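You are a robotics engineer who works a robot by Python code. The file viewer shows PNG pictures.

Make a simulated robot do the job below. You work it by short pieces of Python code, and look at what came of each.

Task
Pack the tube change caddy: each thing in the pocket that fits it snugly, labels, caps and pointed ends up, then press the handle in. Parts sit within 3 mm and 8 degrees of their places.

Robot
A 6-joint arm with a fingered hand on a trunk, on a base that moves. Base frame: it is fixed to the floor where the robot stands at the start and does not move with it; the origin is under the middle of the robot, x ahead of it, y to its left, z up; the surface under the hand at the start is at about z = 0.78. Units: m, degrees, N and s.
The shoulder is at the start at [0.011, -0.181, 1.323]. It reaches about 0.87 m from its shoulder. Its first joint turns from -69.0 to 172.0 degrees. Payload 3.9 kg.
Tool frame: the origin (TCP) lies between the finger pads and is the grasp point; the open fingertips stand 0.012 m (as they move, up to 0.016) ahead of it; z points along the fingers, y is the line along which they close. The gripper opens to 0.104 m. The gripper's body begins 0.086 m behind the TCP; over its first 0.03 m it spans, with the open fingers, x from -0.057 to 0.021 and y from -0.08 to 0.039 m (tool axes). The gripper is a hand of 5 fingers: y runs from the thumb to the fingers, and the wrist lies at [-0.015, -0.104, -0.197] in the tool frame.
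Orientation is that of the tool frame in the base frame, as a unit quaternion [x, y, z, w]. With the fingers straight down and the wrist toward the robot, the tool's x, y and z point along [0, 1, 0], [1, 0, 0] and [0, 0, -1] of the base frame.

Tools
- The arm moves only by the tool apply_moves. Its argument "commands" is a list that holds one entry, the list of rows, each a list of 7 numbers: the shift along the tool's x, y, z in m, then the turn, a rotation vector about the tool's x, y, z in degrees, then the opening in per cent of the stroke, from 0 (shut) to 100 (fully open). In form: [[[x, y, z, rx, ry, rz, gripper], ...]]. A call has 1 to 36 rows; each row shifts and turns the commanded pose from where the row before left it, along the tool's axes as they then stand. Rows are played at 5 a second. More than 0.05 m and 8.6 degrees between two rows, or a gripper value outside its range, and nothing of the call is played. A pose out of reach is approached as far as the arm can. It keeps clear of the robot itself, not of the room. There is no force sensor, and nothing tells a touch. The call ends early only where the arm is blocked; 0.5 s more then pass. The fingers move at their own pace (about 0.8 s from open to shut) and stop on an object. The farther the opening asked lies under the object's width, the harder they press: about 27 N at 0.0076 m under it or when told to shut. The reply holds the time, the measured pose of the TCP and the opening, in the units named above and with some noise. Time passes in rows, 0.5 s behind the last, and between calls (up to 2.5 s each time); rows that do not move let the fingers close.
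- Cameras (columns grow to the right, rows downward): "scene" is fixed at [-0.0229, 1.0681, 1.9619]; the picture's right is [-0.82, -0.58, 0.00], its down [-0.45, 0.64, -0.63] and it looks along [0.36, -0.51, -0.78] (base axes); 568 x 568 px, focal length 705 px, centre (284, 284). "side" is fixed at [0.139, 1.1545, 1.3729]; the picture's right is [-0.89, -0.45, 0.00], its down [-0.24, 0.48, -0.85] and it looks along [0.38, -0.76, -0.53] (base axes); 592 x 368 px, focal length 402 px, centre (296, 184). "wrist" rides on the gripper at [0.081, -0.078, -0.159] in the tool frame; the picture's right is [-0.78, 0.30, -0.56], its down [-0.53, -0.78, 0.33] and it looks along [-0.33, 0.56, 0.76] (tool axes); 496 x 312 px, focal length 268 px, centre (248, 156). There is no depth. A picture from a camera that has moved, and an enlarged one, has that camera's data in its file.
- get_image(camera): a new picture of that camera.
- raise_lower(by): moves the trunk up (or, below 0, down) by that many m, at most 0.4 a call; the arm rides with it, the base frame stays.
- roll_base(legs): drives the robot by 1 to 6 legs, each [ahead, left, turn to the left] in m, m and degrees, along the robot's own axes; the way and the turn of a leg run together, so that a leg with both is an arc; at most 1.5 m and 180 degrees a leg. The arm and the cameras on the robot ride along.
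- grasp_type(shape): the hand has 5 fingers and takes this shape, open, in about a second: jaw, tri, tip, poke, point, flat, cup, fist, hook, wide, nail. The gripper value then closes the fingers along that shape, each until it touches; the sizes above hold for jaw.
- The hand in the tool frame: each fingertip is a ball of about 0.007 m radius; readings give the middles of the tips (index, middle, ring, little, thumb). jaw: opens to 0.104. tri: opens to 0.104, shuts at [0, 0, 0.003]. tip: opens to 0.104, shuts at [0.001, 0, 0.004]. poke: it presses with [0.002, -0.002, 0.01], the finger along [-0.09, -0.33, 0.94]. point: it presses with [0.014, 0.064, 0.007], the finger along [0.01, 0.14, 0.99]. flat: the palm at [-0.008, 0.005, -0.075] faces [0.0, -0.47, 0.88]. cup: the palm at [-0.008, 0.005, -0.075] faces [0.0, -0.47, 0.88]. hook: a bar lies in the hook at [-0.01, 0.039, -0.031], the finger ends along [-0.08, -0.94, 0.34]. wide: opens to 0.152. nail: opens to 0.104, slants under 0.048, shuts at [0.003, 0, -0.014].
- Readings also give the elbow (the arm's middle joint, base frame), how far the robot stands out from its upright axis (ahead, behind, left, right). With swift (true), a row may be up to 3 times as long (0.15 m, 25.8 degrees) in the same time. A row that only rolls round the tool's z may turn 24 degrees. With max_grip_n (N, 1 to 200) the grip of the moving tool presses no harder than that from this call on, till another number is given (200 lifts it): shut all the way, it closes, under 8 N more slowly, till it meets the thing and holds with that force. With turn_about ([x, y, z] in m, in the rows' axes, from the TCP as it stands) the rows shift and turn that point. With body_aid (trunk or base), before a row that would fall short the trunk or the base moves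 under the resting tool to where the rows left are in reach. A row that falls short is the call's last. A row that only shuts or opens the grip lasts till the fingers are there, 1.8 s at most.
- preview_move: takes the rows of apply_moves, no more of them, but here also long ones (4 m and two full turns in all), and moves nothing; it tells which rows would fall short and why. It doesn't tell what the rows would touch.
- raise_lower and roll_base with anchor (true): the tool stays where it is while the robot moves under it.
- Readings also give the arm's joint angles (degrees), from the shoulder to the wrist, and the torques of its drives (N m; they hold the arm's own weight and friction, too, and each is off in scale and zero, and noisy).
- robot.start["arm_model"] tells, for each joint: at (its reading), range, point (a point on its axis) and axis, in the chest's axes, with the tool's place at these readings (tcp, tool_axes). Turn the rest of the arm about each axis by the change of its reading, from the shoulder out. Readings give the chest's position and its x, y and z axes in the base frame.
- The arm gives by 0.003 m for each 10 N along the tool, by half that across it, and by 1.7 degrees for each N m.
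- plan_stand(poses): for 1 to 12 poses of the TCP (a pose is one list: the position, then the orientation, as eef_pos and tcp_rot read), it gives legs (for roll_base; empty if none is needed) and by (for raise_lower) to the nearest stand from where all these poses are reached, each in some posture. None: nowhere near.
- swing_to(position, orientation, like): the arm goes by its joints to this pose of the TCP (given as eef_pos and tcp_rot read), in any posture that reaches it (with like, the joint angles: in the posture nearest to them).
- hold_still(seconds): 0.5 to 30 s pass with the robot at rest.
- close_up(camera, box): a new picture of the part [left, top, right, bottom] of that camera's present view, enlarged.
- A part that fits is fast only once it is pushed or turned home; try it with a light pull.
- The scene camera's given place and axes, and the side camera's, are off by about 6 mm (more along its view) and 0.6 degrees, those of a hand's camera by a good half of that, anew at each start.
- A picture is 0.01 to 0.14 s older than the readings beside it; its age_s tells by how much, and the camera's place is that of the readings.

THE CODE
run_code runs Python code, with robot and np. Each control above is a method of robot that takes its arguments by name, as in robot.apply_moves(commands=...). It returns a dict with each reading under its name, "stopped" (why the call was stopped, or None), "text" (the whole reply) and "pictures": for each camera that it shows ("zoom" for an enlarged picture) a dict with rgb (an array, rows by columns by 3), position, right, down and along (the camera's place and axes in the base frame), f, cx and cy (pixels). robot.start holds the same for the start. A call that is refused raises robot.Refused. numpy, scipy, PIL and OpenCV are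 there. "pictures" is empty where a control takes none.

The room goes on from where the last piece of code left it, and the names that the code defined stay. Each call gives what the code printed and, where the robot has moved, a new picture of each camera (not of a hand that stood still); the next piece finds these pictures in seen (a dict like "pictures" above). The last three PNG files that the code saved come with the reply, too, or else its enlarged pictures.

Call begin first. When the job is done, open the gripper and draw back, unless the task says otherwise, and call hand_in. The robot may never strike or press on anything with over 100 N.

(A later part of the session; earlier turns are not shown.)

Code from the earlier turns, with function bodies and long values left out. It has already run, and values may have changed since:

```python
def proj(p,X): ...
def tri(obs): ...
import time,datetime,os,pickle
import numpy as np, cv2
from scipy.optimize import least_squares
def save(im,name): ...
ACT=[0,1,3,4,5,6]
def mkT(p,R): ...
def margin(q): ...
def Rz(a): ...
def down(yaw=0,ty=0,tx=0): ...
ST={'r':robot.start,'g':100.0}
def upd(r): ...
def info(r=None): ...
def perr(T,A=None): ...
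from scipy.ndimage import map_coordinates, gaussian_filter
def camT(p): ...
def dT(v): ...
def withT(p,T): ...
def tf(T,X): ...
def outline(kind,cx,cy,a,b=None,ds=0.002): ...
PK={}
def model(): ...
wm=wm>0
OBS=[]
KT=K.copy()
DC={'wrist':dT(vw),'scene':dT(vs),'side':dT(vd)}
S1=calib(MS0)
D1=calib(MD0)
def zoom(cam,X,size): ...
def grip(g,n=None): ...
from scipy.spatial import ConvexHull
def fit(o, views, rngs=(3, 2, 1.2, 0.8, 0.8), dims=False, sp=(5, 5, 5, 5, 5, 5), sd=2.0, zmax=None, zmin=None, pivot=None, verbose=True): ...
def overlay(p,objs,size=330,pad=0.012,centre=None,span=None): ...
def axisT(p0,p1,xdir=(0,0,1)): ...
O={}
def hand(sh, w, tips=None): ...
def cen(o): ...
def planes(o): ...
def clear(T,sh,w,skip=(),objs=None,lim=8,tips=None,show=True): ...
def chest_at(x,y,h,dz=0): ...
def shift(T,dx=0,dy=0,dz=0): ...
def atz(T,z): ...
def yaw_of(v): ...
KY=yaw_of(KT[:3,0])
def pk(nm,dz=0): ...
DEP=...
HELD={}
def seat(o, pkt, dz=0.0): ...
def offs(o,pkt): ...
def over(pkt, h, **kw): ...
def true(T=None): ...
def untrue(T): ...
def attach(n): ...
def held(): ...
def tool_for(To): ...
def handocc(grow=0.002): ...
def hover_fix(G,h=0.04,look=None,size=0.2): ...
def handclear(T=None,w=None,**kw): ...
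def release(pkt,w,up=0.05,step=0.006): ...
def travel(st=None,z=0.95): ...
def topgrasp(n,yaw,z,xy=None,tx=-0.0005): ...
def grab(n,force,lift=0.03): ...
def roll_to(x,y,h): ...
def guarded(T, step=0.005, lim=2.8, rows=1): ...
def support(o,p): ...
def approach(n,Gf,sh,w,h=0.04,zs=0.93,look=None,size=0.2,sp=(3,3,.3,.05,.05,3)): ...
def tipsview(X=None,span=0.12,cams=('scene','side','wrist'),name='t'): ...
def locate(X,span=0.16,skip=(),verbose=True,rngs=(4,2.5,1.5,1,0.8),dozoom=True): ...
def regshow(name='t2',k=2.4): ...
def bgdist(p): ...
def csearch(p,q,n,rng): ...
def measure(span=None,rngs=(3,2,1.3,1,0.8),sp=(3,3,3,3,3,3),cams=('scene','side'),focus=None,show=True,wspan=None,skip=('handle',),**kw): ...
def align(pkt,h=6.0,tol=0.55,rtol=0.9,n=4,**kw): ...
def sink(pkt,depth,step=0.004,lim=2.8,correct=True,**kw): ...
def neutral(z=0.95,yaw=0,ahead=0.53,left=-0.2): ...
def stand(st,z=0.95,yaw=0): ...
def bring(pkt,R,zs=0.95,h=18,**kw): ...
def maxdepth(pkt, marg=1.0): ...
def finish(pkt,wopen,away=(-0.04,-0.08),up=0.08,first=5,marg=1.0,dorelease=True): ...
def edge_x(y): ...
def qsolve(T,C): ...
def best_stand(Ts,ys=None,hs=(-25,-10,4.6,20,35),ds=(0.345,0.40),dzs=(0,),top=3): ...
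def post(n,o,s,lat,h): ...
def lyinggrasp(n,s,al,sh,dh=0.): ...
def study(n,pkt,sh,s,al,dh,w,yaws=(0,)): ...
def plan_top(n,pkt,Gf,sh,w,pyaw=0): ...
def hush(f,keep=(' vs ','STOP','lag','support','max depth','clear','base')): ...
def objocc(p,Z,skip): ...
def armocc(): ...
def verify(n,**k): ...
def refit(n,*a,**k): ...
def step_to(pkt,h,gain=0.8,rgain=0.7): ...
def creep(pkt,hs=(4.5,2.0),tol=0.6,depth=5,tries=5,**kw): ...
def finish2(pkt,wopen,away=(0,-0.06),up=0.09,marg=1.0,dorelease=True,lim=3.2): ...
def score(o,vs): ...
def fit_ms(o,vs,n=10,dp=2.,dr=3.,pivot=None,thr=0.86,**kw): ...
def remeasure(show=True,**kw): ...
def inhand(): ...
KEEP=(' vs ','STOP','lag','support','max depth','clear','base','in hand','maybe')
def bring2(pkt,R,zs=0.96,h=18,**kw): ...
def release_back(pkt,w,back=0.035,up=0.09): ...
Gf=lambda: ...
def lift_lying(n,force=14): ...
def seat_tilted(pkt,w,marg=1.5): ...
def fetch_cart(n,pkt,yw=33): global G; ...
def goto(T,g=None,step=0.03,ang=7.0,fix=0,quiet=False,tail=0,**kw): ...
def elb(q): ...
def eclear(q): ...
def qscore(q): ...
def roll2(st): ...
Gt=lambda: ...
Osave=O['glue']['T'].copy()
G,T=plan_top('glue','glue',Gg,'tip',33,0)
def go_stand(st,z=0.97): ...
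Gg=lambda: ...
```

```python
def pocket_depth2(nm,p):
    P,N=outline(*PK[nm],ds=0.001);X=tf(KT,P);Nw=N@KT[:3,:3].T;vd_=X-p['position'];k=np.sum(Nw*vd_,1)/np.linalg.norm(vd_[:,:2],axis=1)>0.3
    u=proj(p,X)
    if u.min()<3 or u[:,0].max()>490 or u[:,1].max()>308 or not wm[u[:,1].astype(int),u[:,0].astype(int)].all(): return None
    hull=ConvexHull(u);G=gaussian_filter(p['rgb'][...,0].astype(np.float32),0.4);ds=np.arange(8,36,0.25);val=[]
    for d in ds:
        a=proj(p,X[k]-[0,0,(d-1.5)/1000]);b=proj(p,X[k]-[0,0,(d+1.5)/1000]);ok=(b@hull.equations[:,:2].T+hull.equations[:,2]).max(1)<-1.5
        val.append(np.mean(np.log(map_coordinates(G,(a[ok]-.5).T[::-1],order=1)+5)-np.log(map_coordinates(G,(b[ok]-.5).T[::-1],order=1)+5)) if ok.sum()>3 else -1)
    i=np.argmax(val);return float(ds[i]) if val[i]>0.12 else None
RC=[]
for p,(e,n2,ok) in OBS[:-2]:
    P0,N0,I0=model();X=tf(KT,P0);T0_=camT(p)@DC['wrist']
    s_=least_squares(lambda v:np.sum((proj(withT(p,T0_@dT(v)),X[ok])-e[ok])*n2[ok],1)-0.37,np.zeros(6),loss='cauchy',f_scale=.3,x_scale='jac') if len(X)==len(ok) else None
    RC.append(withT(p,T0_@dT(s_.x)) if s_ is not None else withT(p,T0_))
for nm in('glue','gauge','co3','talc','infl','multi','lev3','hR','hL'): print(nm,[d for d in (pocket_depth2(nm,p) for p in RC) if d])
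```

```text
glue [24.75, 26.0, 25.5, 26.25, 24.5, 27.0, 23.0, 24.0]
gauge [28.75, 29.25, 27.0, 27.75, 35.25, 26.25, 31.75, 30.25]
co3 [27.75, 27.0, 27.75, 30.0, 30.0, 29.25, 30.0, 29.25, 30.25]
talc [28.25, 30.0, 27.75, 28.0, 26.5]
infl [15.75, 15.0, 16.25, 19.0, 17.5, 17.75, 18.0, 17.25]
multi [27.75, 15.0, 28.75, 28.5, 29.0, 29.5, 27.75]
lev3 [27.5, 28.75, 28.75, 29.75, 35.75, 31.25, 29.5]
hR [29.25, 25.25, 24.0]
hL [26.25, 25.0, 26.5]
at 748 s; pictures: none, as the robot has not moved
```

```python
DEP['glue']=24.8
Gt=lambda:topgrasp('talc',50,0.7857+0.0625,tx=0)
go_stand((-0.16,0.56,55));hush(approach,KEEP)('talc',Gt,'tri',50,h=0.04,sp=(3,3,.3,.05,.05,.05));grab('talc',14,0.03);hush(measure)(show=False);remeasure(show=False)
go_stand((-0.05,0.53,4.6),0.98);hush(bring2,KEEP)('talc',down(KY-12),zs=0.98);clear(true(tool_for(seat(held(),'talc'))),'tri',42,skip=['talc'])
hush(creep,KEEP)('talc',hs=(9,5,2));hush(finish2,KEEP)('talc',42,away=(0,-0.04),up=0.10);os.remove('pre.png')
```

```text
base [-0.1593, 0.5611, 54.9]
support [(196, 0.97), (236, 1.0), (124, 1.0)]
clear [(47.2, 'C', 'thumb')]
lag z [-0.3, 1.3, 2.4, -0.3]
w 0.0299 [[8.9, 20.2, 4.5], [-7.9, 21.5, 3.5], [-25.4, -6.9, -57.6], [-36.1, -8.3, -62.6], [0.2, -22.1, 3.1]]
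w 0.0282
support ms 1.0 [(146, 1.0), (177, 1.0), (109, 1.0)]
base [-0.0466, 0.5303, 5.5]
clear [(37.1, 'oil', 'thumb')]
support ms 0.95 [(133, 0.99), (192, 0.97), (114, 0.88)]
in hand: s 62.2 off [ 0.3 -0.8 -0. ] axis [ 0.017  0.014 -1.   ] w 0.0275
talc vs talc: xy [-1.2  1.9] above seat 75.2 (rim 48.3) rot [-0.7  0.  -0. ]
support ms 0.92 [(136, 0.96), (182, 0.9), (111, 0.91)]
in hand: s 62.7 off [-0.2 -0.7 -0. ] axis [ 0.011  0.015 -1.   ] w 0.0275
talc vs talc: xy [ 0.2 -0.2] above seat 44.3 (rim 17.4) rot [0.6 0.1 0. ]
clear [(10.3, 'oil', 'thumb')]
talc vs talc: xy [ 0.5 -0.3] above seat 37.2 (rim 10.3) rot [-0.  -0.2 -0. ]
talc vs talc: xy [-0.8 -0.1] above seat 32.1 (rim 5.2) rot [-0.  -0.2 -0. ]
talc vs talc: xy [-0.1 -0.4] above seat 28.5 (rim 1.6) rot [-0.  -0.2 -0. ]
talc vs talc: xy [ 0.2 -0.7] above seat 25.4 (rim -1.5) rot [ 0.1 -0.1 -0. ]
talc vs talc: xy [-0.2  0.5] above seat 20.9 (rim -6.0) rot [0.3 0.1 0. ]
max depth 26.1
lag z [-0.2, -2.1, 0.0, -0.6]
talc vs talc: xy [-0.5  0.3] above seat 1.4 (rim -25.5) rot [0.5 0.1 0. ]
clear [(13.6, 'hex', 'thumb')]
talc vs talc: xy [-0.6 -0.8] above seat -2.1 (rim -29.0) rot [ 0.2  0.5 -0. ]
at 786 s; pictures: scene, wrist, side, t.png
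```

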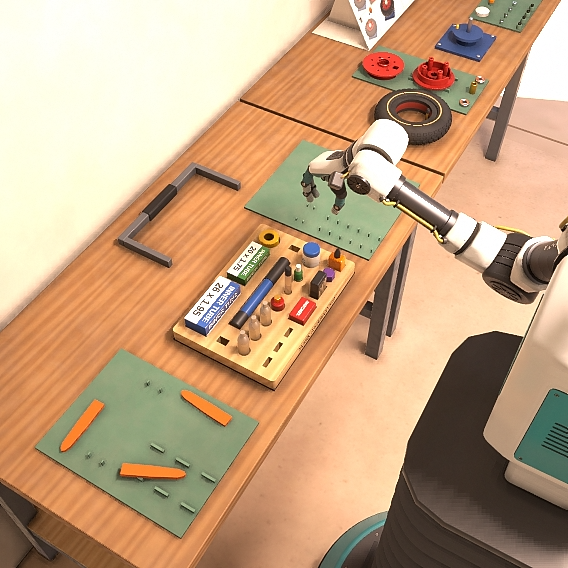

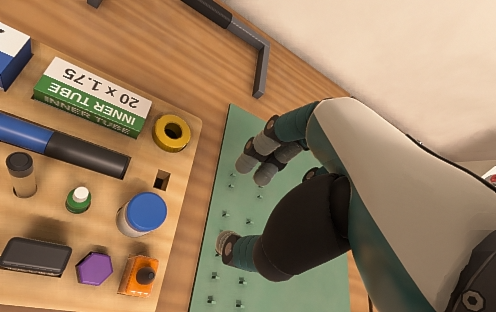

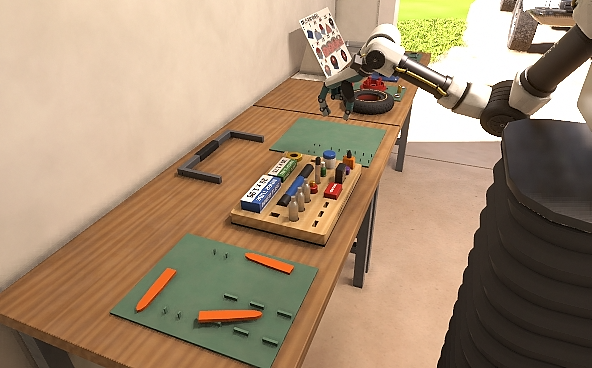

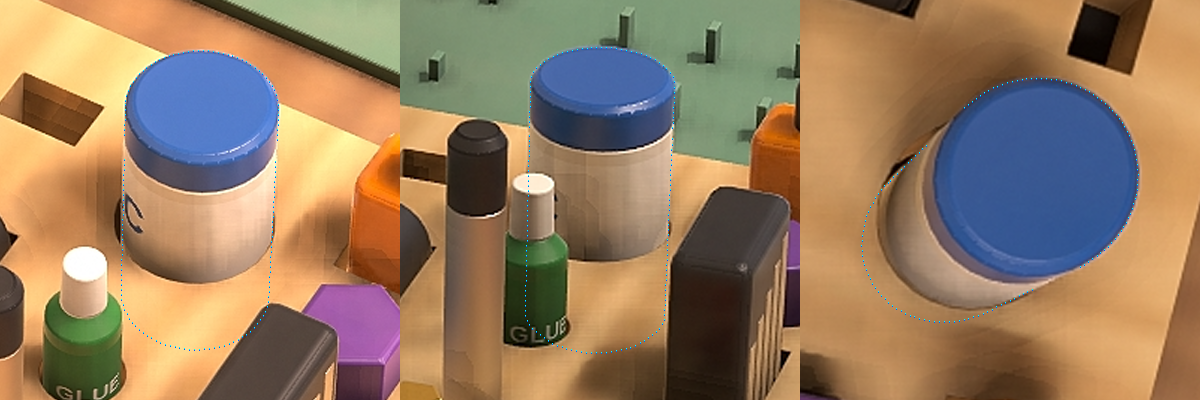

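```python
DEP['talc']=28.5
def levgrasp(n,s,al,ztip=None,flip=False):
    o=O[n];a=o['T'][:3,2].copy();a[2]=0;a/=np.linalg.norm(a);R=down(yaw_of(-a)-90+(180 if flip else 0),al)
    c=tf(o['T'],[0,0,s/1000]);c[2]=c[2] if ztip is None else ztip
    return mkT(c-R@np.array([0,0,0.0036]),R)
for n in'ABC':print(n,O[n]['T'][:3,3],O[n]['T'][:3,2],O[n]['T'][:3,0])
G=levgrasp('C',80,20,0.7945);rel=np.linalg.inv(G)@O['C']['T'];S=hand('tip',20);X=tf(G,S[:,:3]);d=np.min([(X@e[:,:3].T+e[:,3]).max(1) for e in planes(O['C'])],0)-S[:,3];print('own',d[S[:,4]>=5].min())
clear(G,'tip',34,skip=['C'])
ob=dict(O);ob['n']=dict(O['A'],T=mkT(pk('lev3',-0.028),Rz(KY)))
for pkt in('lev3','lev2'):
    T=seat(dict(O['C'],T=mkT([0,0,0],down(KY+90,-70))@rel),pkt)@np.linalg.inv(rel);print(T[:3,3]);clear(T,'tip',23,skip=['C'],objs=ob if pkt=='lev2' else O)
def best_stand2(Ts,xs,ys,hs,top=3,dzs=(0,)):
    out=[]
    for y in ys:
        for d in xs:
            for h in hs:
                for dz in dzs:
                    st=(round(float(edge_x(y)-d),3),round(float(y),3),h);C=chest_at(*st,dz);s=99;qs=[]
                    if any(np.linalg.norm(tf(T,[-0.015,-0.104,-0.197])-tf(C,[0.04,-0.177,0]))>0.66 for T in Ts): continue
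                    for T in Ts:
                        q=qsolve(T,C)
                        if q is None: s=-99;break
                        s=min(s,qscore(q));qs.append(np.round(q[ACT]).astype(int).tolist())
                    if s>-99: out.append((round(float(s),1),st,dz,qs))
    out.sort(key=lambda a:-a[0])
    for a in out[:top]: print(a)
    return out[0][1] if out else None
print('place');best_stand2([T,atz(T,0.97)],(0.36,0.44,0.52,0.6),np.arange(-0.2,0.61,0.1),(20,40,60,80,100,120))
print('C');best_stand2([G,atz(G,0.92)],(0.345,0.42,0.5),(0.3,0.4,0.5,0.58),(20,35,50,65))
GB=levgrasp('B',80,20,0.7945);print('B');best_stand2([GB,atz(GB,0.92)],(0.345,0.42,0.5),(0.4,0.5,0.58),(20,35,50,65))
```

```text
A [0.6455 0.7221 0.7895] [-0.1288  0.9917 -0.0029] [0.0486 0.0092 0.9988]
B [0.5153 0.7988 0.7993] [-0.8437 -0.5308 -0.0804] [ 0.0252 -0.1887  0.9817]
C [0.4235 0.6153 0.7897] [ 0.9999  0.0101 -0.0026] [ 0.0027 -0.0147  0.9999]
own 0.01950627901090824
clear [(1.3, 'matL', 'index'), (5.1, 'table', 'index')]
[0.4289 0.4018 0.8699]
clear [(33.2, 'patch', 'thumb')]
[0.4256 0.4417 0.8699]
clear [(2.3, 'n', 'thumb')]
place
(38.4, (-0.048, 0.0, 100), 0, [[-13, 24, 82, -60, -52, 25], [-16, 32, 103, -44, -64, 10]])
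(36.2, (-0.04, -0.1, 100), 0, [[7, 20, 62, -65, -46, 24], [5, 24, 84, -48, -56, 2]])
(34.0, (0.04, -0.1, 100), 0, [[8, 11, 66, -71, -51, 21], [8, 12, 86, -58, -59, -1]])
C
(35.2, (0.022, 0.3, 65), 0, [[20, 24, 67, 60, -69, -35], [18, 31, 90, 62, -80, -17]])
(30.3, (0.006, 0.5, 50), 0, [[10, 30, 79, 69, -77, -44], [7, 42, 100, 78, -81, -25]])
(27.0, (-0.069, 0.5, 50), 0, [[28, 30, 51, 68, -80, -59], [22, 39, 79, 76, -88, -37]])
B
(21.5, (-0.155, 0.58, 50), 0, [[25, 0, 52, -43, -76, 125], [26, -1, 75, -42, -93, 110]])
(14.4, (-0.061, 0.4, 65), 0, [[38, -5, 30, -45, -82, 145], [35, -6, 59, -46, -101, 127]])
(14.2, (-0.149, 0.5, 65), 0, [[26, 7, 50, -35, -82, 133], [25, 9, 74, -33, -101, 119]])
at 786 s; pictures: none, as the robot has not moved
```

```python
go_stand((0.0,0.36,62))
Gf=lambda:levgrasp('C',78,20,0.7975)
G=hush(approach,KEEP)('C',Gf,'tip',33,h=0.035,look=cen(O['C']),size=0.13,sp=(3,3,.3,.3,.3,2));q=locate(cen(O['C']),0.12);print(perr(G,true())[0])
o=fit(O['C'],[S1,D1,q],rngs=(1.5,1,.8),dims=True,sp=(2,2,1,.3,.3,1),sd=1.0)
tipsview(G[:3,3],0.07)
```

```text
base [-0.0032, 0.3587, 61.7]
support [(271, 1.0), (280, 0.99), (247, 1.0)]
clear [(4.3, 'matL', 'index')]
lag z [1.0, 1.2, -0.2, 0.7]
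E [ 1.02 -0.32  2.11 -0.26  0.03  0.04] read-cmd [ 0.8  1.7 -0.9] (339, 0.14)
[ 0.5998  0.2776 -0.7324]
C dx [ 0.2 -0.  -0.3 -0.  -0.1  0.1] p [423.7 615.  789.1] d [ 21.6   7.5 109.7  49.4  16.7  98.2   6.8] res [(299, 0.04), (245, 0.05), (252, 0.03)]
at 800 s; pictures: scene, wrist, side, pre.png, t.png
```

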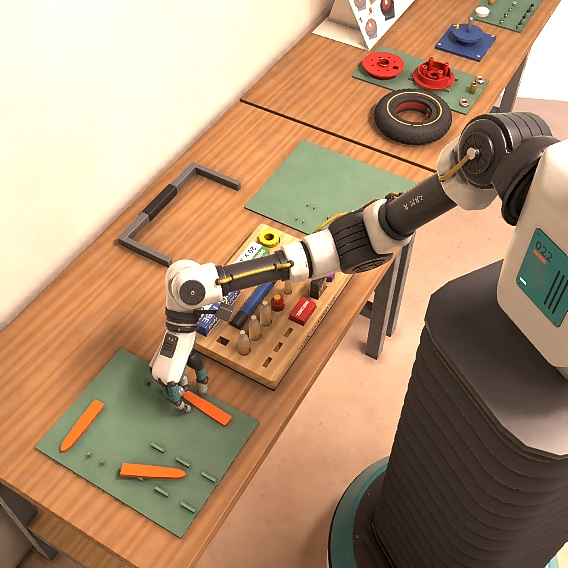

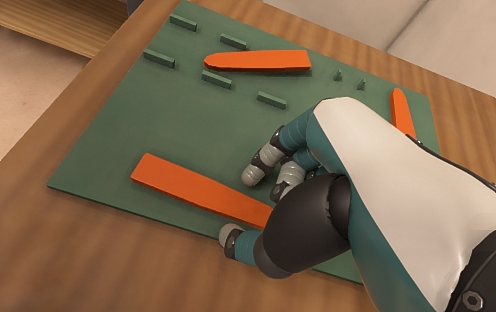

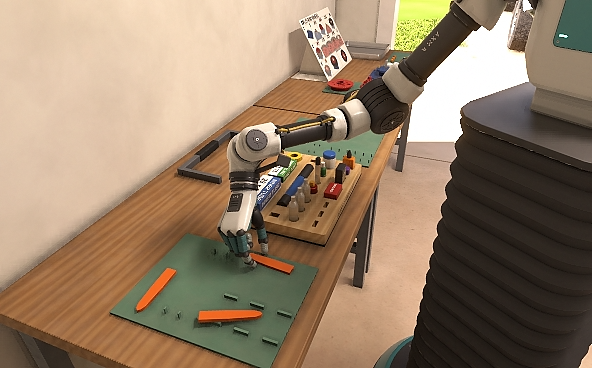

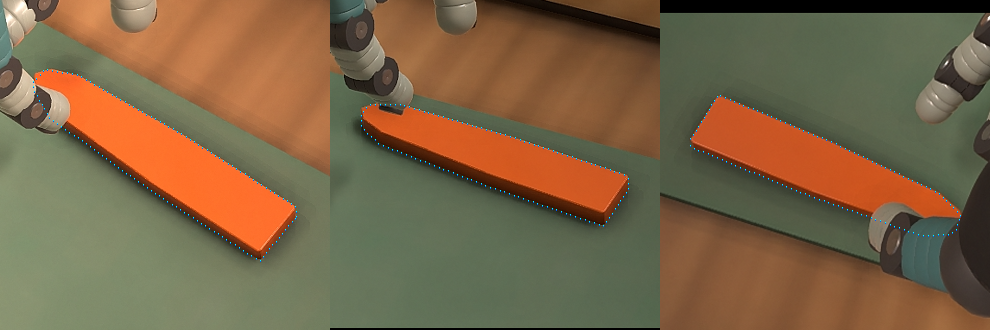

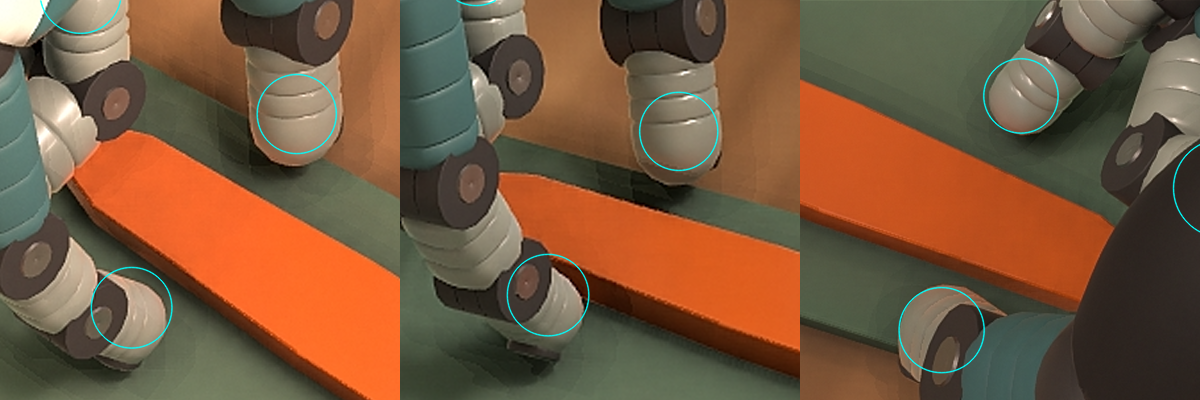

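```python
LD=np.array([21.7,7.2,109.8,49.5,16.7,98.3,7.0])
for n in'ABC':O[n]['d']=LD.copy()
O['C']['T']=o['T']
def touch_down(X,step=0.0013,n=7):
    locate(X,dozoom=False,verbose=False);z=[true()[2,3]];c0=ST['cmd'][2,3]
    for i in range(n):
        goto(shift(ST['cmd'],dz=-step),quiet=True,tail=1);e=ST['E'].copy()
        locate(X,dozoom=False,verbose=False);z.append(true()[2,3]);lag=(z[-1]-z[0])-(ST['cmd'][2,3]-c0)
        if lag>0.0016: break
    print('touch z',np.round(np.array(z)*1000,1),'lag',round(lag*1000,1));return lag
lag=touch_down(cen(O['C']))
goto(shift(ST['cmd'],dz=max(0,lag-0.0008)),quiet=True)
locate(cen(O['C']),dozoom=False);print(tf(true(),ST['r']['fingertips'])[[0,4]])
grip(0,10);attach('C');goto(shift(ST['cmd'],dz=0.015),step=0.003,quiet=True);upd(robot.hold_still(seconds=2));hush(measure)(sp=(3,3,3,6,6,6));o=remeasure();inhand();print(HELD['rel'],o['T'])
```

```text
touch z [802.4 801.7 801.4] lag 1.7
E [ 1.83 -1.42  3.94 -0.05  0.07  0.02] read-cmd [1.3 0.3 0. ] (339, 0.13)
[[0.5023 0.6378 0.7971]
 [0.5019 0.5907 0.7983]]
w 0.0227 [[0.9, 16.2, 4.4], [-9.5, -3.5, -46.8], [-24.7, -7.0, -55.5], [-36.8, -8.3, -61.9], [0.0, -23.9, 3.5]]
support ms 0.92 [(231, 1.0), (249, 1.0), (214, 0.73)]
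in hand: s 79.8 off [-5.8 -7.1 12.2] axis [-0.901 -0.002 -0.435] w 0.0088
[[ 0.4343 -0.0213 -0.9005  0.066 ]
 [-0.0538 -0.9985 -0.0023 -0.0069]
 [-0.8992  0.0495 -0.4348  0.0505]
 [ 0.      0.      0.      1.    ]] [[-0.0967  0.0093  0.9953  0.4226]
 [-0.0587 -0.9983  0.0036  0.6075]
 [ 0.9936 -0.0581  0.0971  0.79  ]
 [ 0.      0.      0.      1.    ]]
at 806 s; pictures: scene, wrist, side, t.png
```

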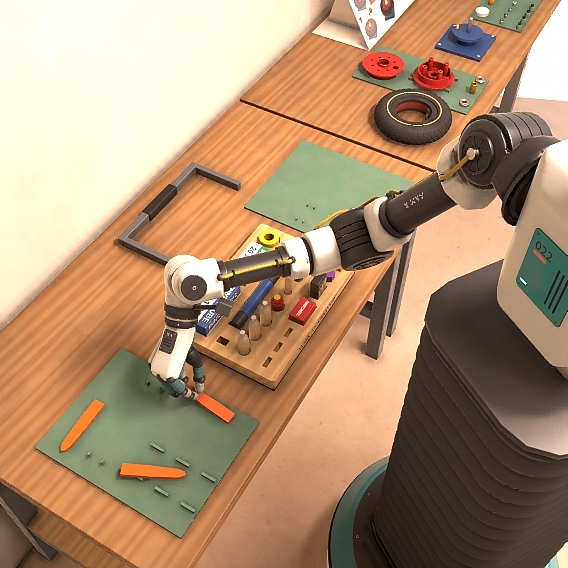

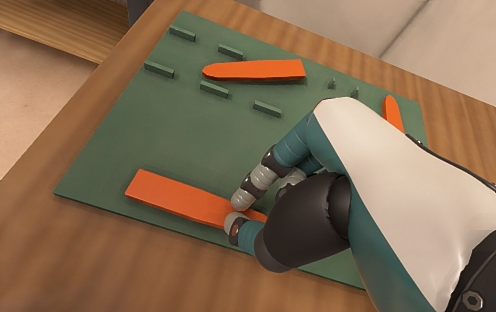

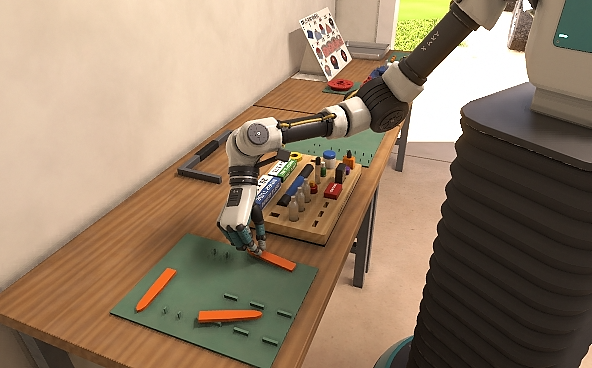

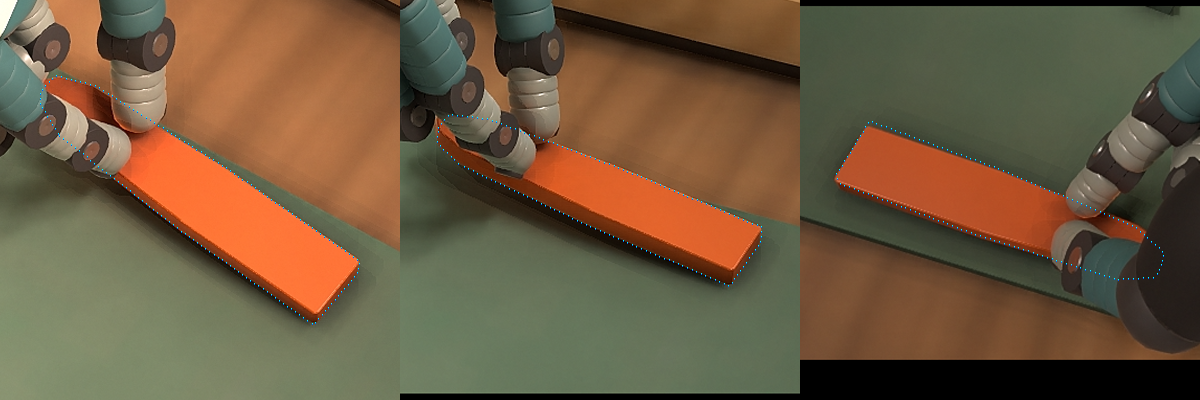

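```python
goto(shift(ST['cmd'],dz=-0.007),step=0.003,quiet=True);grip(38);HELD.clear()
goto(shift(ST['cmd'],dz=0.03),step=0.01,quiet=True,tail=1)
O['C']['T']=axisT([423,608,789.3],[533,608.5,789.3]);ST['subject']='C';X=cen(O['C'])
q=locate(X,0.14,skip=['C']);vs=[zoom('scene',X,0.14),zoom('side',X,0.14)]
for p in vs:p['occ']=armocc()
O['C']=fit_ms(O['C'],vs+[q],sp=(4,4,.5,.3,.3,4),dr=1.5);print(O['C']['T']);save(np.hstack([overlay(p,O['C'],330) for p in vs+[q]]),'t')
```

```text
w 0.0389 [[-0.2, 26.6, 3.5], [-10.1, -3.7, -47.2], [-25.9, -6.7, -55.1], [-35.9, -8.3, -62.3], [0.3, -27.8, 3.3]]
E [ 0.49 -0.55  1.7  -0.01  0.14  0.02] read-cmd [ 0.3  1.8 -0.7] (121, 0.14)
support ms 0.93 [(289, 0.98), (269, 0.99), (241, 0.8)]
[[ 0.0199  0.013   0.9997  0.4223]
 [-0.0346 -0.9993  0.0137  0.6069]
 [ 0.9992 -0.0349 -0.0195  0.79  ]
 [ 0.      0.      0.      1.    ]]
at 809 s; pictures: scene, wrist, side, t.png
```

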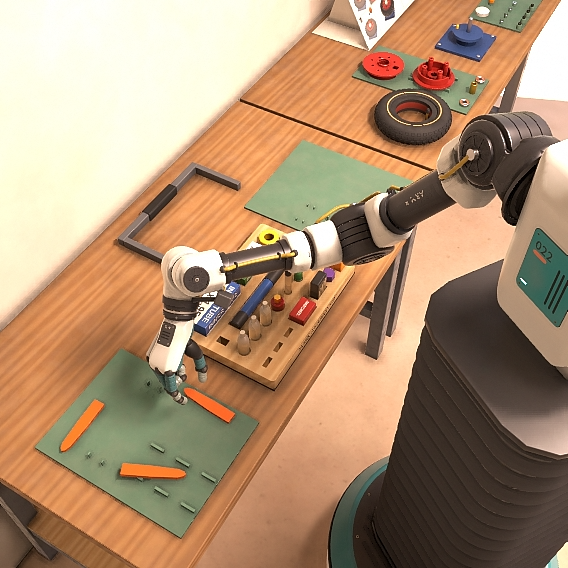

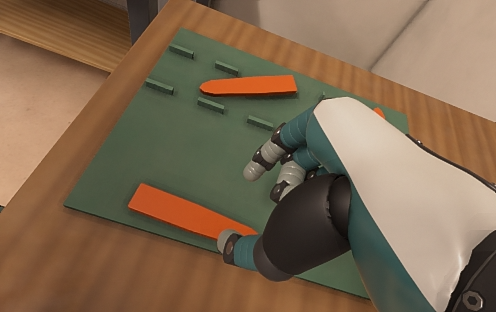

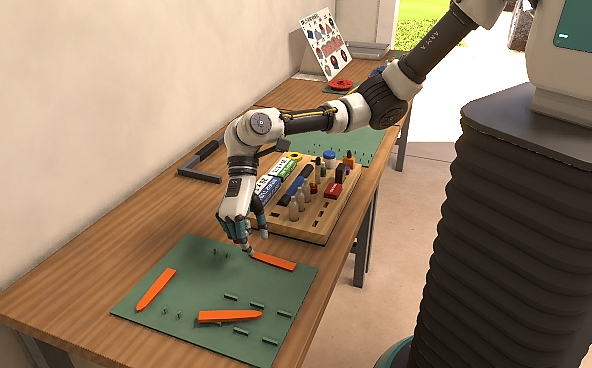

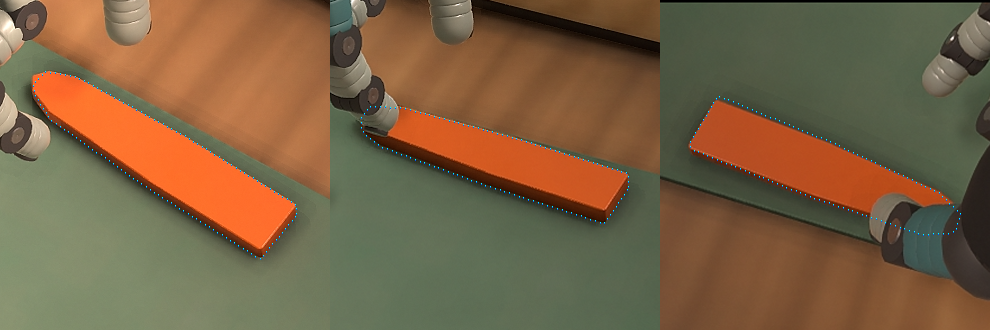

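```python
O['C']['T']=axisT([422.4,607,789.3],[532.4,608.5,789.3])
RL={}
for nm,a,b in[('R1',(793,833),(756,1174)),('R2',(946,921),(914,1222)),('R3',(1101,1011),(1079,1274)),('R5',(819,1096),(818,1378))]:
    X,e=tri([(S1,a[0],a[1]+1100),(D1,*b)]);o=dict(name=nm,kind='box',d=[28,4,7],T=mkT([X[0],X[1],0.7857],Rz(4.7)))
    RL[nm]=fit(o,[S1,D1],rngs=(2,1.2,.8),dims=True,sp=(3,3,.2,.02,.02,1));print(X)
d=RL['R5']['T'][:3,3]-RL['R2']['T'][:3,3];print(d)
for a,b in(('R4','R1'),('R6','R3')): RL[a]=dict(RL[b],name=a,T=shift(RL[b]['T'],d[0],d[1]))
for s in(55,60,65):
    G=levgrasp('B',s,20,0.7958);print(s,tf(O['B']['T'],[0,0,s/1000]));clear(G,'tip',34,skip=['B'],objs={**O,**RL})
```

```text
R1 dx [ 0.7 -0.6  0.   0.   0.   0.2] p [495.1 729.5 785.7] d [27.3  4.7  8.3] res [(72, 0.04), (80, 0.04)]
[0.4944 0.73   0.7954]
R2 dx [ 1.2 -0.7  0.1  0.  -0.   0.2] p [440.1 724.8 785.8] d [27.5  4.7  8.2] res [(68, 0.03), (83, 0.04)]
[0.4389 0.7256 0.7963]
R3 dx [ 1.1  0.  -0.1  0.  -0.   0.2] p [385.2 721.  785.6] d [26.7  6.3  8.4] res [(78, 0.03), (85, 0.07)]
[0.3841 0.721  0.7962]
R5 dx [ 1.1 -0.6  0.1 -0.   0.   0. ] p [434.8 786.7 785.8] d [27.5  4.5  8.4] res [(82, 0.04), (86, 0.08)]
[0.4338 0.7874 0.7968]
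[-0.0052  0.0619  0.    ]
55 [0.4689 0.7696 0.7948]
clear [(-1.7, 'R5', 'thumb'), (2.6, 'matL', 'index'), (4.9, 'R1', 'index'), (6.4, 'table', 'index')]
60 [0.4647 0.7669 0.7944]
clear [(-4.9, 'R5', 'thumb'), (2.6, 'matL', 'index'), (3.6, 'R1', 'index'), (6.4, 'table', 'index')]
65 [0.4605 0.7643 0.794 ]
clear [(-5.6, 'R5', 'thumb'), (1.4, 'R1', 'index'), (2.6, 'matL', 'index'), (6.4, 'table', 'index')]
at 809 s; pictures: none, as the robot has not moved
```

```python
O.update(RL)
for al in(20,30):
  for s in(42,46,50):
    G=levgrasp('B',s,al,0.7962);S=hand('tip',20);X=tf(G,S[:,:3]);d=np.min([(X@e[:,:3].T+e[:,3]).max(1) for e in planes(O['B'])],0)-S[:,3];print(al,s,'own',round(d[S[:,4]>=5].min()*1000,1),end=' ');clear(G,'tip',31,skip=['B'],lim=5)
G=levgrasp('B',47,25,0.7962);rel=np.linalg.inv(G)@O['B']['T'];T=seat(dict(O['B'],T=mkT([0,0,0],down(KY+90,-65))@rel),'lev3')@np.linalg.inv(rel);clear(T,'tip',28,skip=['B'],lim=20)
best_stand2([G,atz(G,0.92)],(0.42,0.47,0.52,0.57),(0.5,0.55,0.59),(35,45,55,65))
best_stand2([T,atz(T,0.97)],(0.40,0.47,0.54),np.arange(-0.2,0.11,0.06),(85,100,115))
```

```text
20 42 own 21.1 clear [(0.4, 'R4', 'thumb'), (3.0, 'matL', 'index')]
20 46 own 21.4 clear [(3.0, 'matL', 'index'), (3.9, 'R4', 'thumb'), (3.9, 'R5', 'thumb')]
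20 50 own 21.7 clear [(2.5, 'R5', 'thumb'), (3.0, 'matL', 'index')]
30 42 own 14.4 clear [(0.5, 'R4', 'thumb'), (3.1, 'matL', 'index')]
30 46 own 14.8 clear [(2.6, 'R5', 'thumb'), (3.1, 'matL', 'index'), (4.0, 'R4', 'thumb')]
30 50 own 15.1 clear [(1.8, 'R5', 'thumb'), (3.1, 'matL', 'index')]
clear [(2.5, 'patch', 'thumb'), (12.5, 'caddy', 'thumb')]
(25.5, (-0.176, 0.59, 55), 0, [[26, 7, 48, -40, -71, 131], [25, 8, 73, -36, -90, 116]])
(24.1, (-0.226, 0.59, 65), 0, [[24, 19, 46, -28, -70, 133], [21, 25, 73, -20, -91, 122]])
(22.6, (-0.123, 0.55, 55), 0, [[25, 0, 50, -45, -75, 134], [25, 0, 74, -44, -92, 117]])
(32.6, (-0.006, -0.02, 100), 0, [[-20, 23, 83, -72, -41, 35], [-26, 34, 111, -46, -57, 12]])
(30.2, (-0.001, -0.08, 100), 0, [[-9, 21, 74, -72, -39, 31], [-13, 28, 103, -44, -53, 3]])
(29.7, (0.008, -0.2, 115), 0, [[-2, 30, 59, -63, -42, 39], [-12, 43, 90, -35, -59, 17]])
at 809 s; pictures: none, as the robot has not moved
```

```python
for al in(20,30):
  for s in(78,86):
    G=levgrasp('C',s,al);rel=np.linalg.inv(G)@O['C']['T'];T=seat(dict(O['C'],T=mkT([0,0,0],down(KY+90,al-90))@rel),'lev2',0.002)@np.linalg.inv(rel)
    print(al,s,end=' ');clear(T,'tip',23,objs={k:dict(O['A'],T=mkT(pk(k,-0.028),Rz(KY))) for k in('lev1','lev3')},lim=9)
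go_stand((-0.176,0.58,55))
Gf=lambda:levgrasp('B',46,25,tf(O['B']['T'],[0,0,0.046])[2]+0.0025)
G=hush(approach,KEEP)('B',Gf,'tip',31,h=0.035,look=cen(O['B']),size=0.13,sp=(3,3,1,3,3,2));q=locate(cen(O['B']),0.12);print(perr(G,true())[0],O['B']['T']);tipsview(G[:3,3],0.07)
```

```text
20 78 clear [(-0.5, 'lev1', 'index'), (0.5, 'lev3', 'thumb')]
20 86 clear [(-0.5, 'lev1', 'index'), (0.6, 'lev3', 'thumb')]
30 78 clear [(-1.3, 'lev1', 'index'), (-0.4, 'lev3', 'thumb')]
30 86 clear [(-1.3, 'lev1', 'index'), (-0.4, 'lev3', 'thumb')]
base [-0.1788, 0.5817, 55.2]
support [(48, 1.0), (279, 0.97), (146, 1.0)]
clear [(4.0, 'R4', 'thumb'), (4.0, 'R5', 'thumb'), (4.9, 'matL', 'index')]
lag z [1.1, 0.1, -1.3, -1.2]
E [ 1.2  -1.32 -0.23 -0.31 -0.28  0.06] read-cmd [-0.8 -2.2  0.6] (417, 0.11)
[0.966  1.3319 0.3663] [[ 0.0374 -0.5338 -0.8448  0.5154]
 [-0.2046  0.8234 -0.5293  0.7987]
 [ 0.9781  0.1926 -0.0784  0.7992]
 [ 0.      0.      0.      1.    ]]
at 824 s; pictures: scene, wrist, side, pre.png, t.png
```

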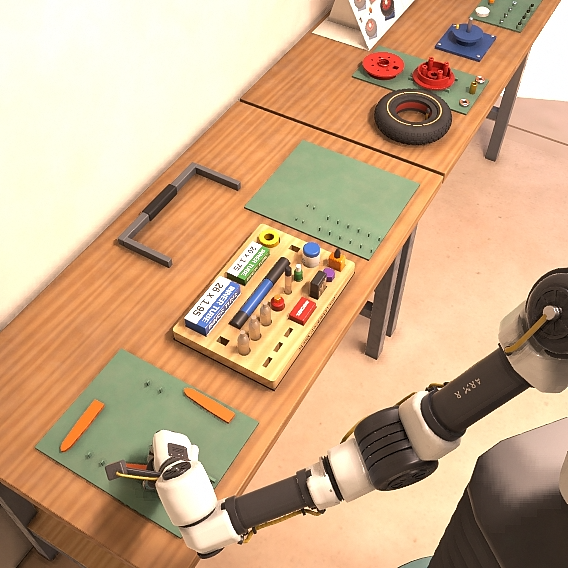

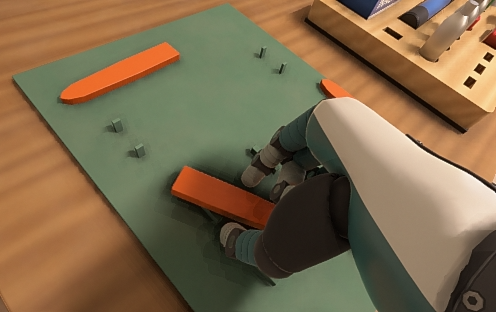

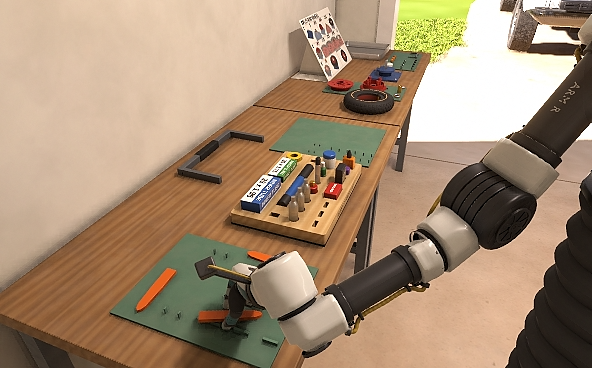

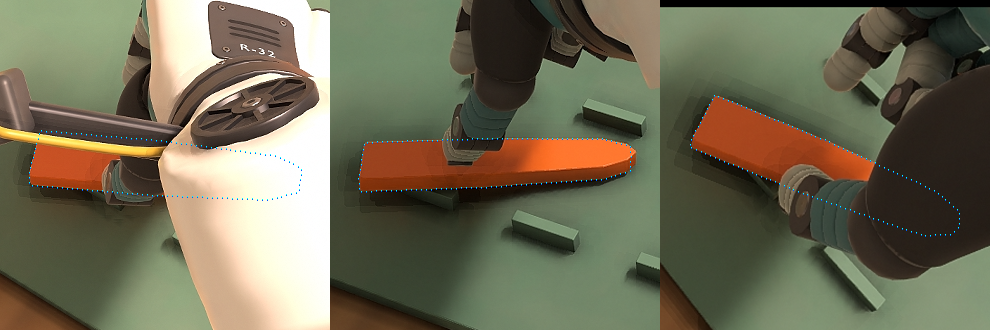

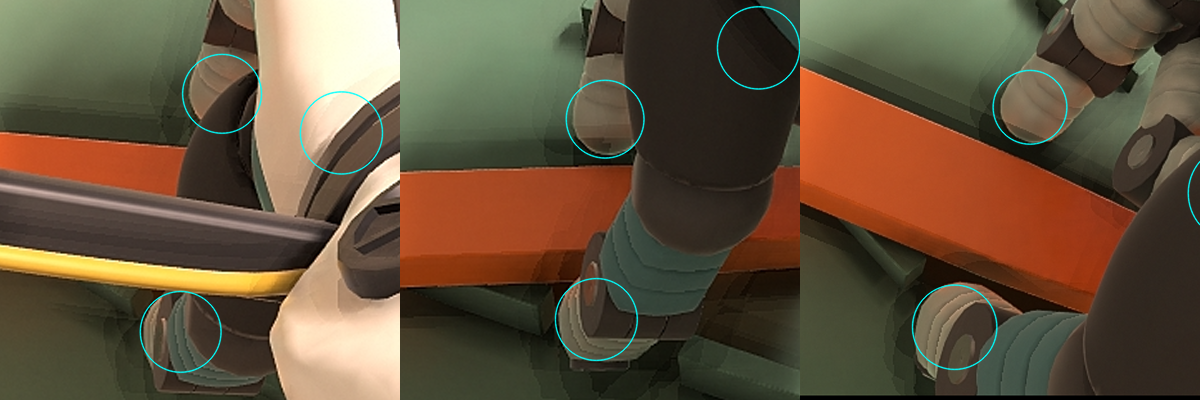

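```python
G=levgrasp('B',46,25,0.7963);goto(untrue(G),step=0.002,quiet=True,tail=1);locate(cen(O['B']),dozoom=False);print(tf(true(),ST['r']['fingertips'])[[0,4]])
grip(0,10);attach('B');goto(shift(ST['cmd'],dz=0.022),step=0.004,quiet=True);upd(robot.hold_still(seconds=2));hush(measure)(sp=(3,3,3,6,6,6));o=remeasure();inhand();print(HELD['rel'])
```

```text
E [ 1.95 -1.14 -0.06 -0.13  0.04  0.08] read-cmd [ 0.3 -0.6  0.7] (414, 0.12)
[[0.489  0.7569 0.7958]
 [0.4649 0.7943 0.797 ]]
w 0.0193 [[-0.1, 14.1, 4.2], [-9.3, -4.4, -48.5], [-24.4, -7.0, -58.3], [-36.0, -7.6, -64.0], [-0.4, -18.2, 2.6]]
support ms 0.99 [(35, 1.0), (197, 0.99), (135, 1.0)]
in hand: s 45.3 off [-0.4 -1.   1. ] axis [-0.943  0.008 -0.332] w 0.0188
[[ 0.3293  0.0448 -0.9432  0.0424]
 [ 0.1565 -0.9876  0.0077 -0.0013]
 [-0.9312 -0.1502 -0.3323  0.0197]
 [ 0.      0.      0.      1.    ]]
at 830 s; pictures: scene, wrist, side, t.png
```

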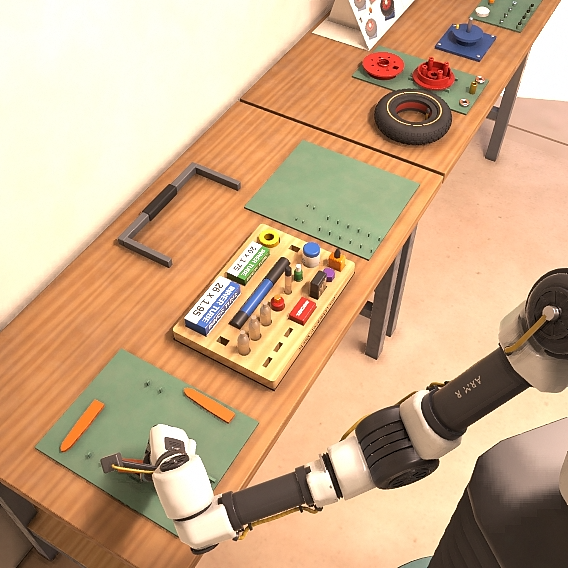

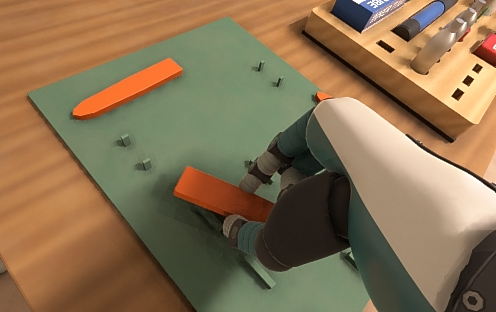

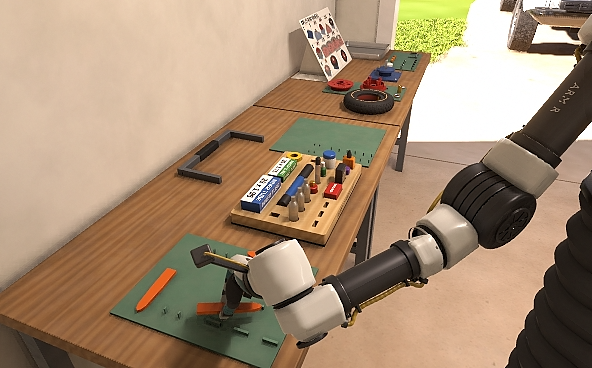

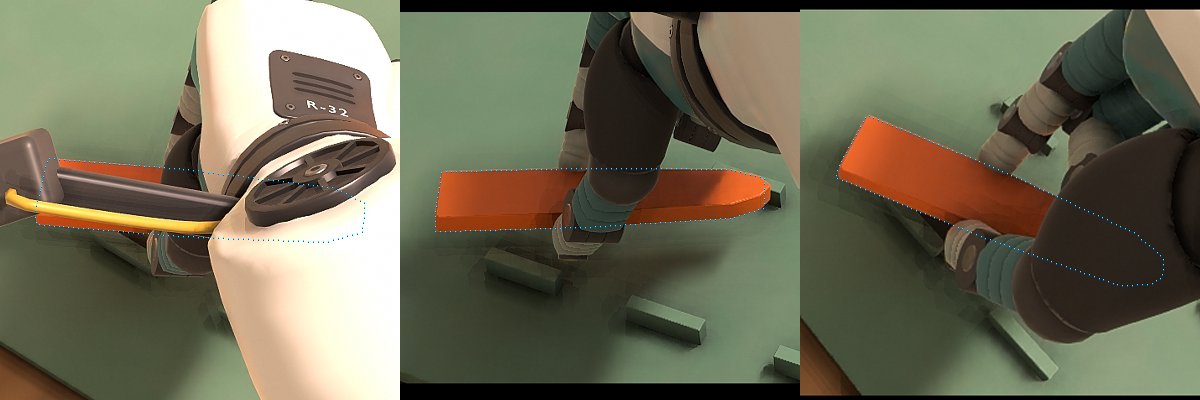

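```python
R=down(KY+90,-70);T=tool_for(seat(dict(held(),T=mkT([0,0,0],R)@HELD['rel']),'lev1'));clear(true(T),'tip',28,skip=['B'],lim=30)
st=best_stand2([T,atz(T,0.96)],(0.40,0.46,0.52),np.arange(-0.14,0.2,0.06),(85,100,115))
goto(shift(ST['cmd'],dz=0.06),step=0.015,quiet=True);go_stand(st,0.97)
hush(bring2,KEEP)('lev1',R);info()
```

```text
clear [(10.7, 'caddy', 'thumb')]
(32.9, (-0.011, 0.04, 100), 0, [[-15, 22, 78, -74, -42, 35], [-20, 29, 106, -49, -55, 10]])
(31.1, (-0.016, 0.1, 100), 0, [[-26, 23, 85, -75, -44, 40], [-34, 35, 113, -52, -59, 21]])
(30.2, (-0.006, -0.02, 100), 0, [[-4, 20, 68, -75, -39, 33], [-8, 25, 96, -48, -51, 3]])
base [-0.0153, 0.0384, 100.9]
clear [(41.8, 'c2', 'thumb')]
support ms 0.96 [(123, 0.9), (204, 0.96), (134, 1.0)]
in hand: s 45.0 off [-0.4 -0.8  1. ] axis [-0.943  0.005 -0.333] w 0.0182
B vs lev1: xy [-1.8  1.3] above seat 74.6 (rim 47.7) rot [0.3 0.2 5.2]
support ms 0.91 [(114, 0.83), (197, 0.91), (134, 0.99)]
in hand: s 45.1 off [-0.5 -0.5  1.3] axis [-0.944  0.016 -0.328] w 0.0185
B vs lev1: xy [-0.2 -1. ] above seat 43.6 (rim 16.7) rot [-0.8  0.2 -0.3]
t 849.7 p [0.4274, 0.4831, 0.8802] q [-0.058, 0.814, 0.045, 0.576] w 0.0185 J [-15.4, 22.3, 0.0, 87.8, -62.1, -50.6, 22.8] base [-0.0153, 0.0384, 100.8] chest [-0.004, 0.0102, 1.3229]
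at 850 s; pictures: scene, wrist, side, t.png
```

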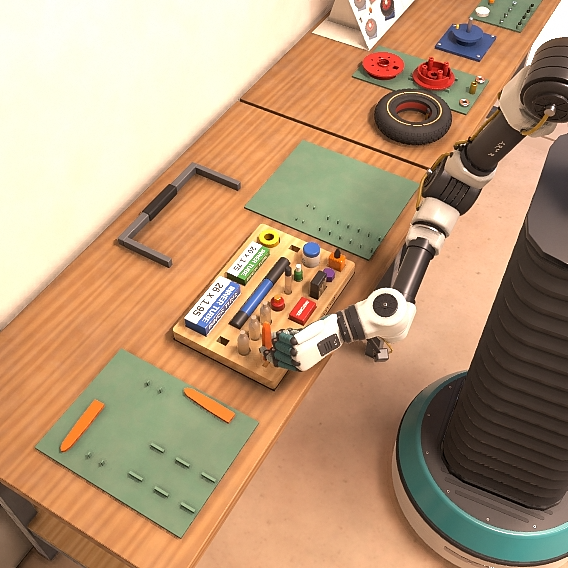

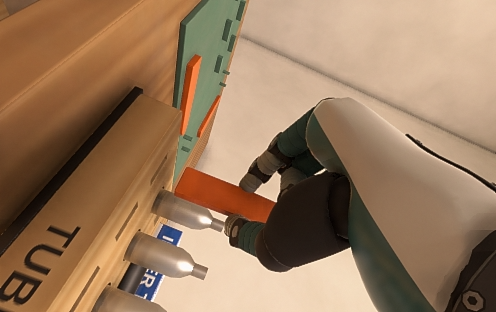

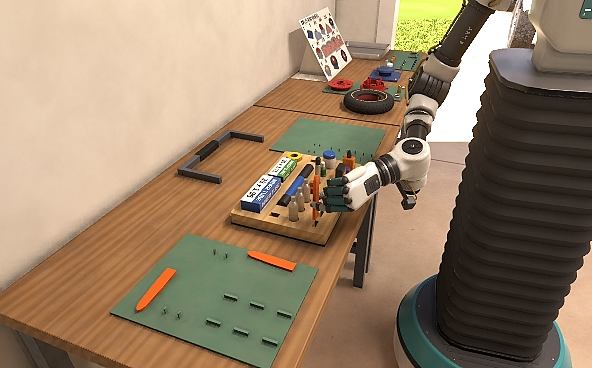

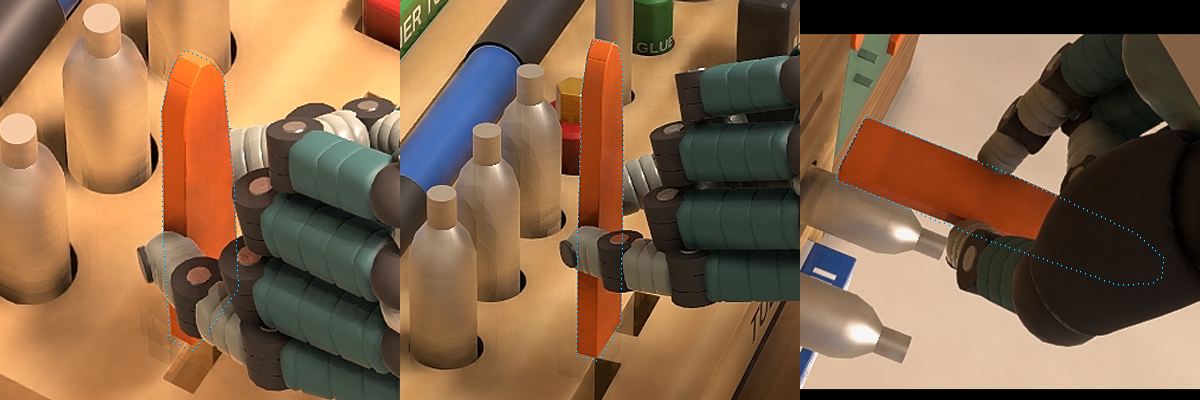

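```python
def seat_lever(pkt,w,marg=1.5,depth=None):
    creep(pkt,hs=(10,5.5,2),tol=0.6,depth=7,sp=(1,1,1,.5,.5,1));n=HELD['n']
    md=maxdepth(pkt,marg) if depth is None else depth;d,rv=sink(pkt,md,0.005,lim=3.2,rngs=(2,1.3,0.8),sp=(1,1,2,1,1,1));inhand()
    if d[2]>DEP[pkt]-md+3: raise RuntimeError('not down')
    release_back(pkt,w,back=0.04,up=0.09);verify(n,name='done')
for k in('lev1','lev2','lev3'):DEP[k]=27.8
hush(seat_lever,KEEP)('lev1',29);os.remove('t.png')
```

```text
B vs lev1: xy [ 0.7 -0.1] above seat 37.8 (rim 10.0) rot [-0.4 -0.1 -0.4]
B vs lev1: xy [ 0.3 -0.1] above seat 33.2 (rim 5.4) rot [-0.1  0.2  0.1]
B vs lev1: xy [-0.4  0.1] above seat 30.6 (rim 2.8) rot [-0.2  0.2  0.3]
B vs lev1: xy [-0.1  0.2] above seat 25.9 (rim -1.9) rot [0.  0.2 0.2]
B vs lev1: xy [-0.5  0.3] above seat 21.8 (rim -6.0) rot [0.2 0.3 0.3]
lag z [1.5, 2.3, 0.6, 0.7, 0.5]
B vs lev1: xy [-0.5  0.6] above seat 0.1 (rim -27.7) rot [0.8 0.3 0.1]
clear [(9.5, 'caddy', 'thumb')]
in hand: s 45.1 off [-0.3 -0.4  1. ] axis [-0.948  0.002 -0.319] w 0.0185
B vs lev1: xy [-0.2 -0.1] above seat 0.4 (rim -27.4) rot [0.1 0.2 0.2]
at 861 s; pictures: scene, wrist, side, done.png
```

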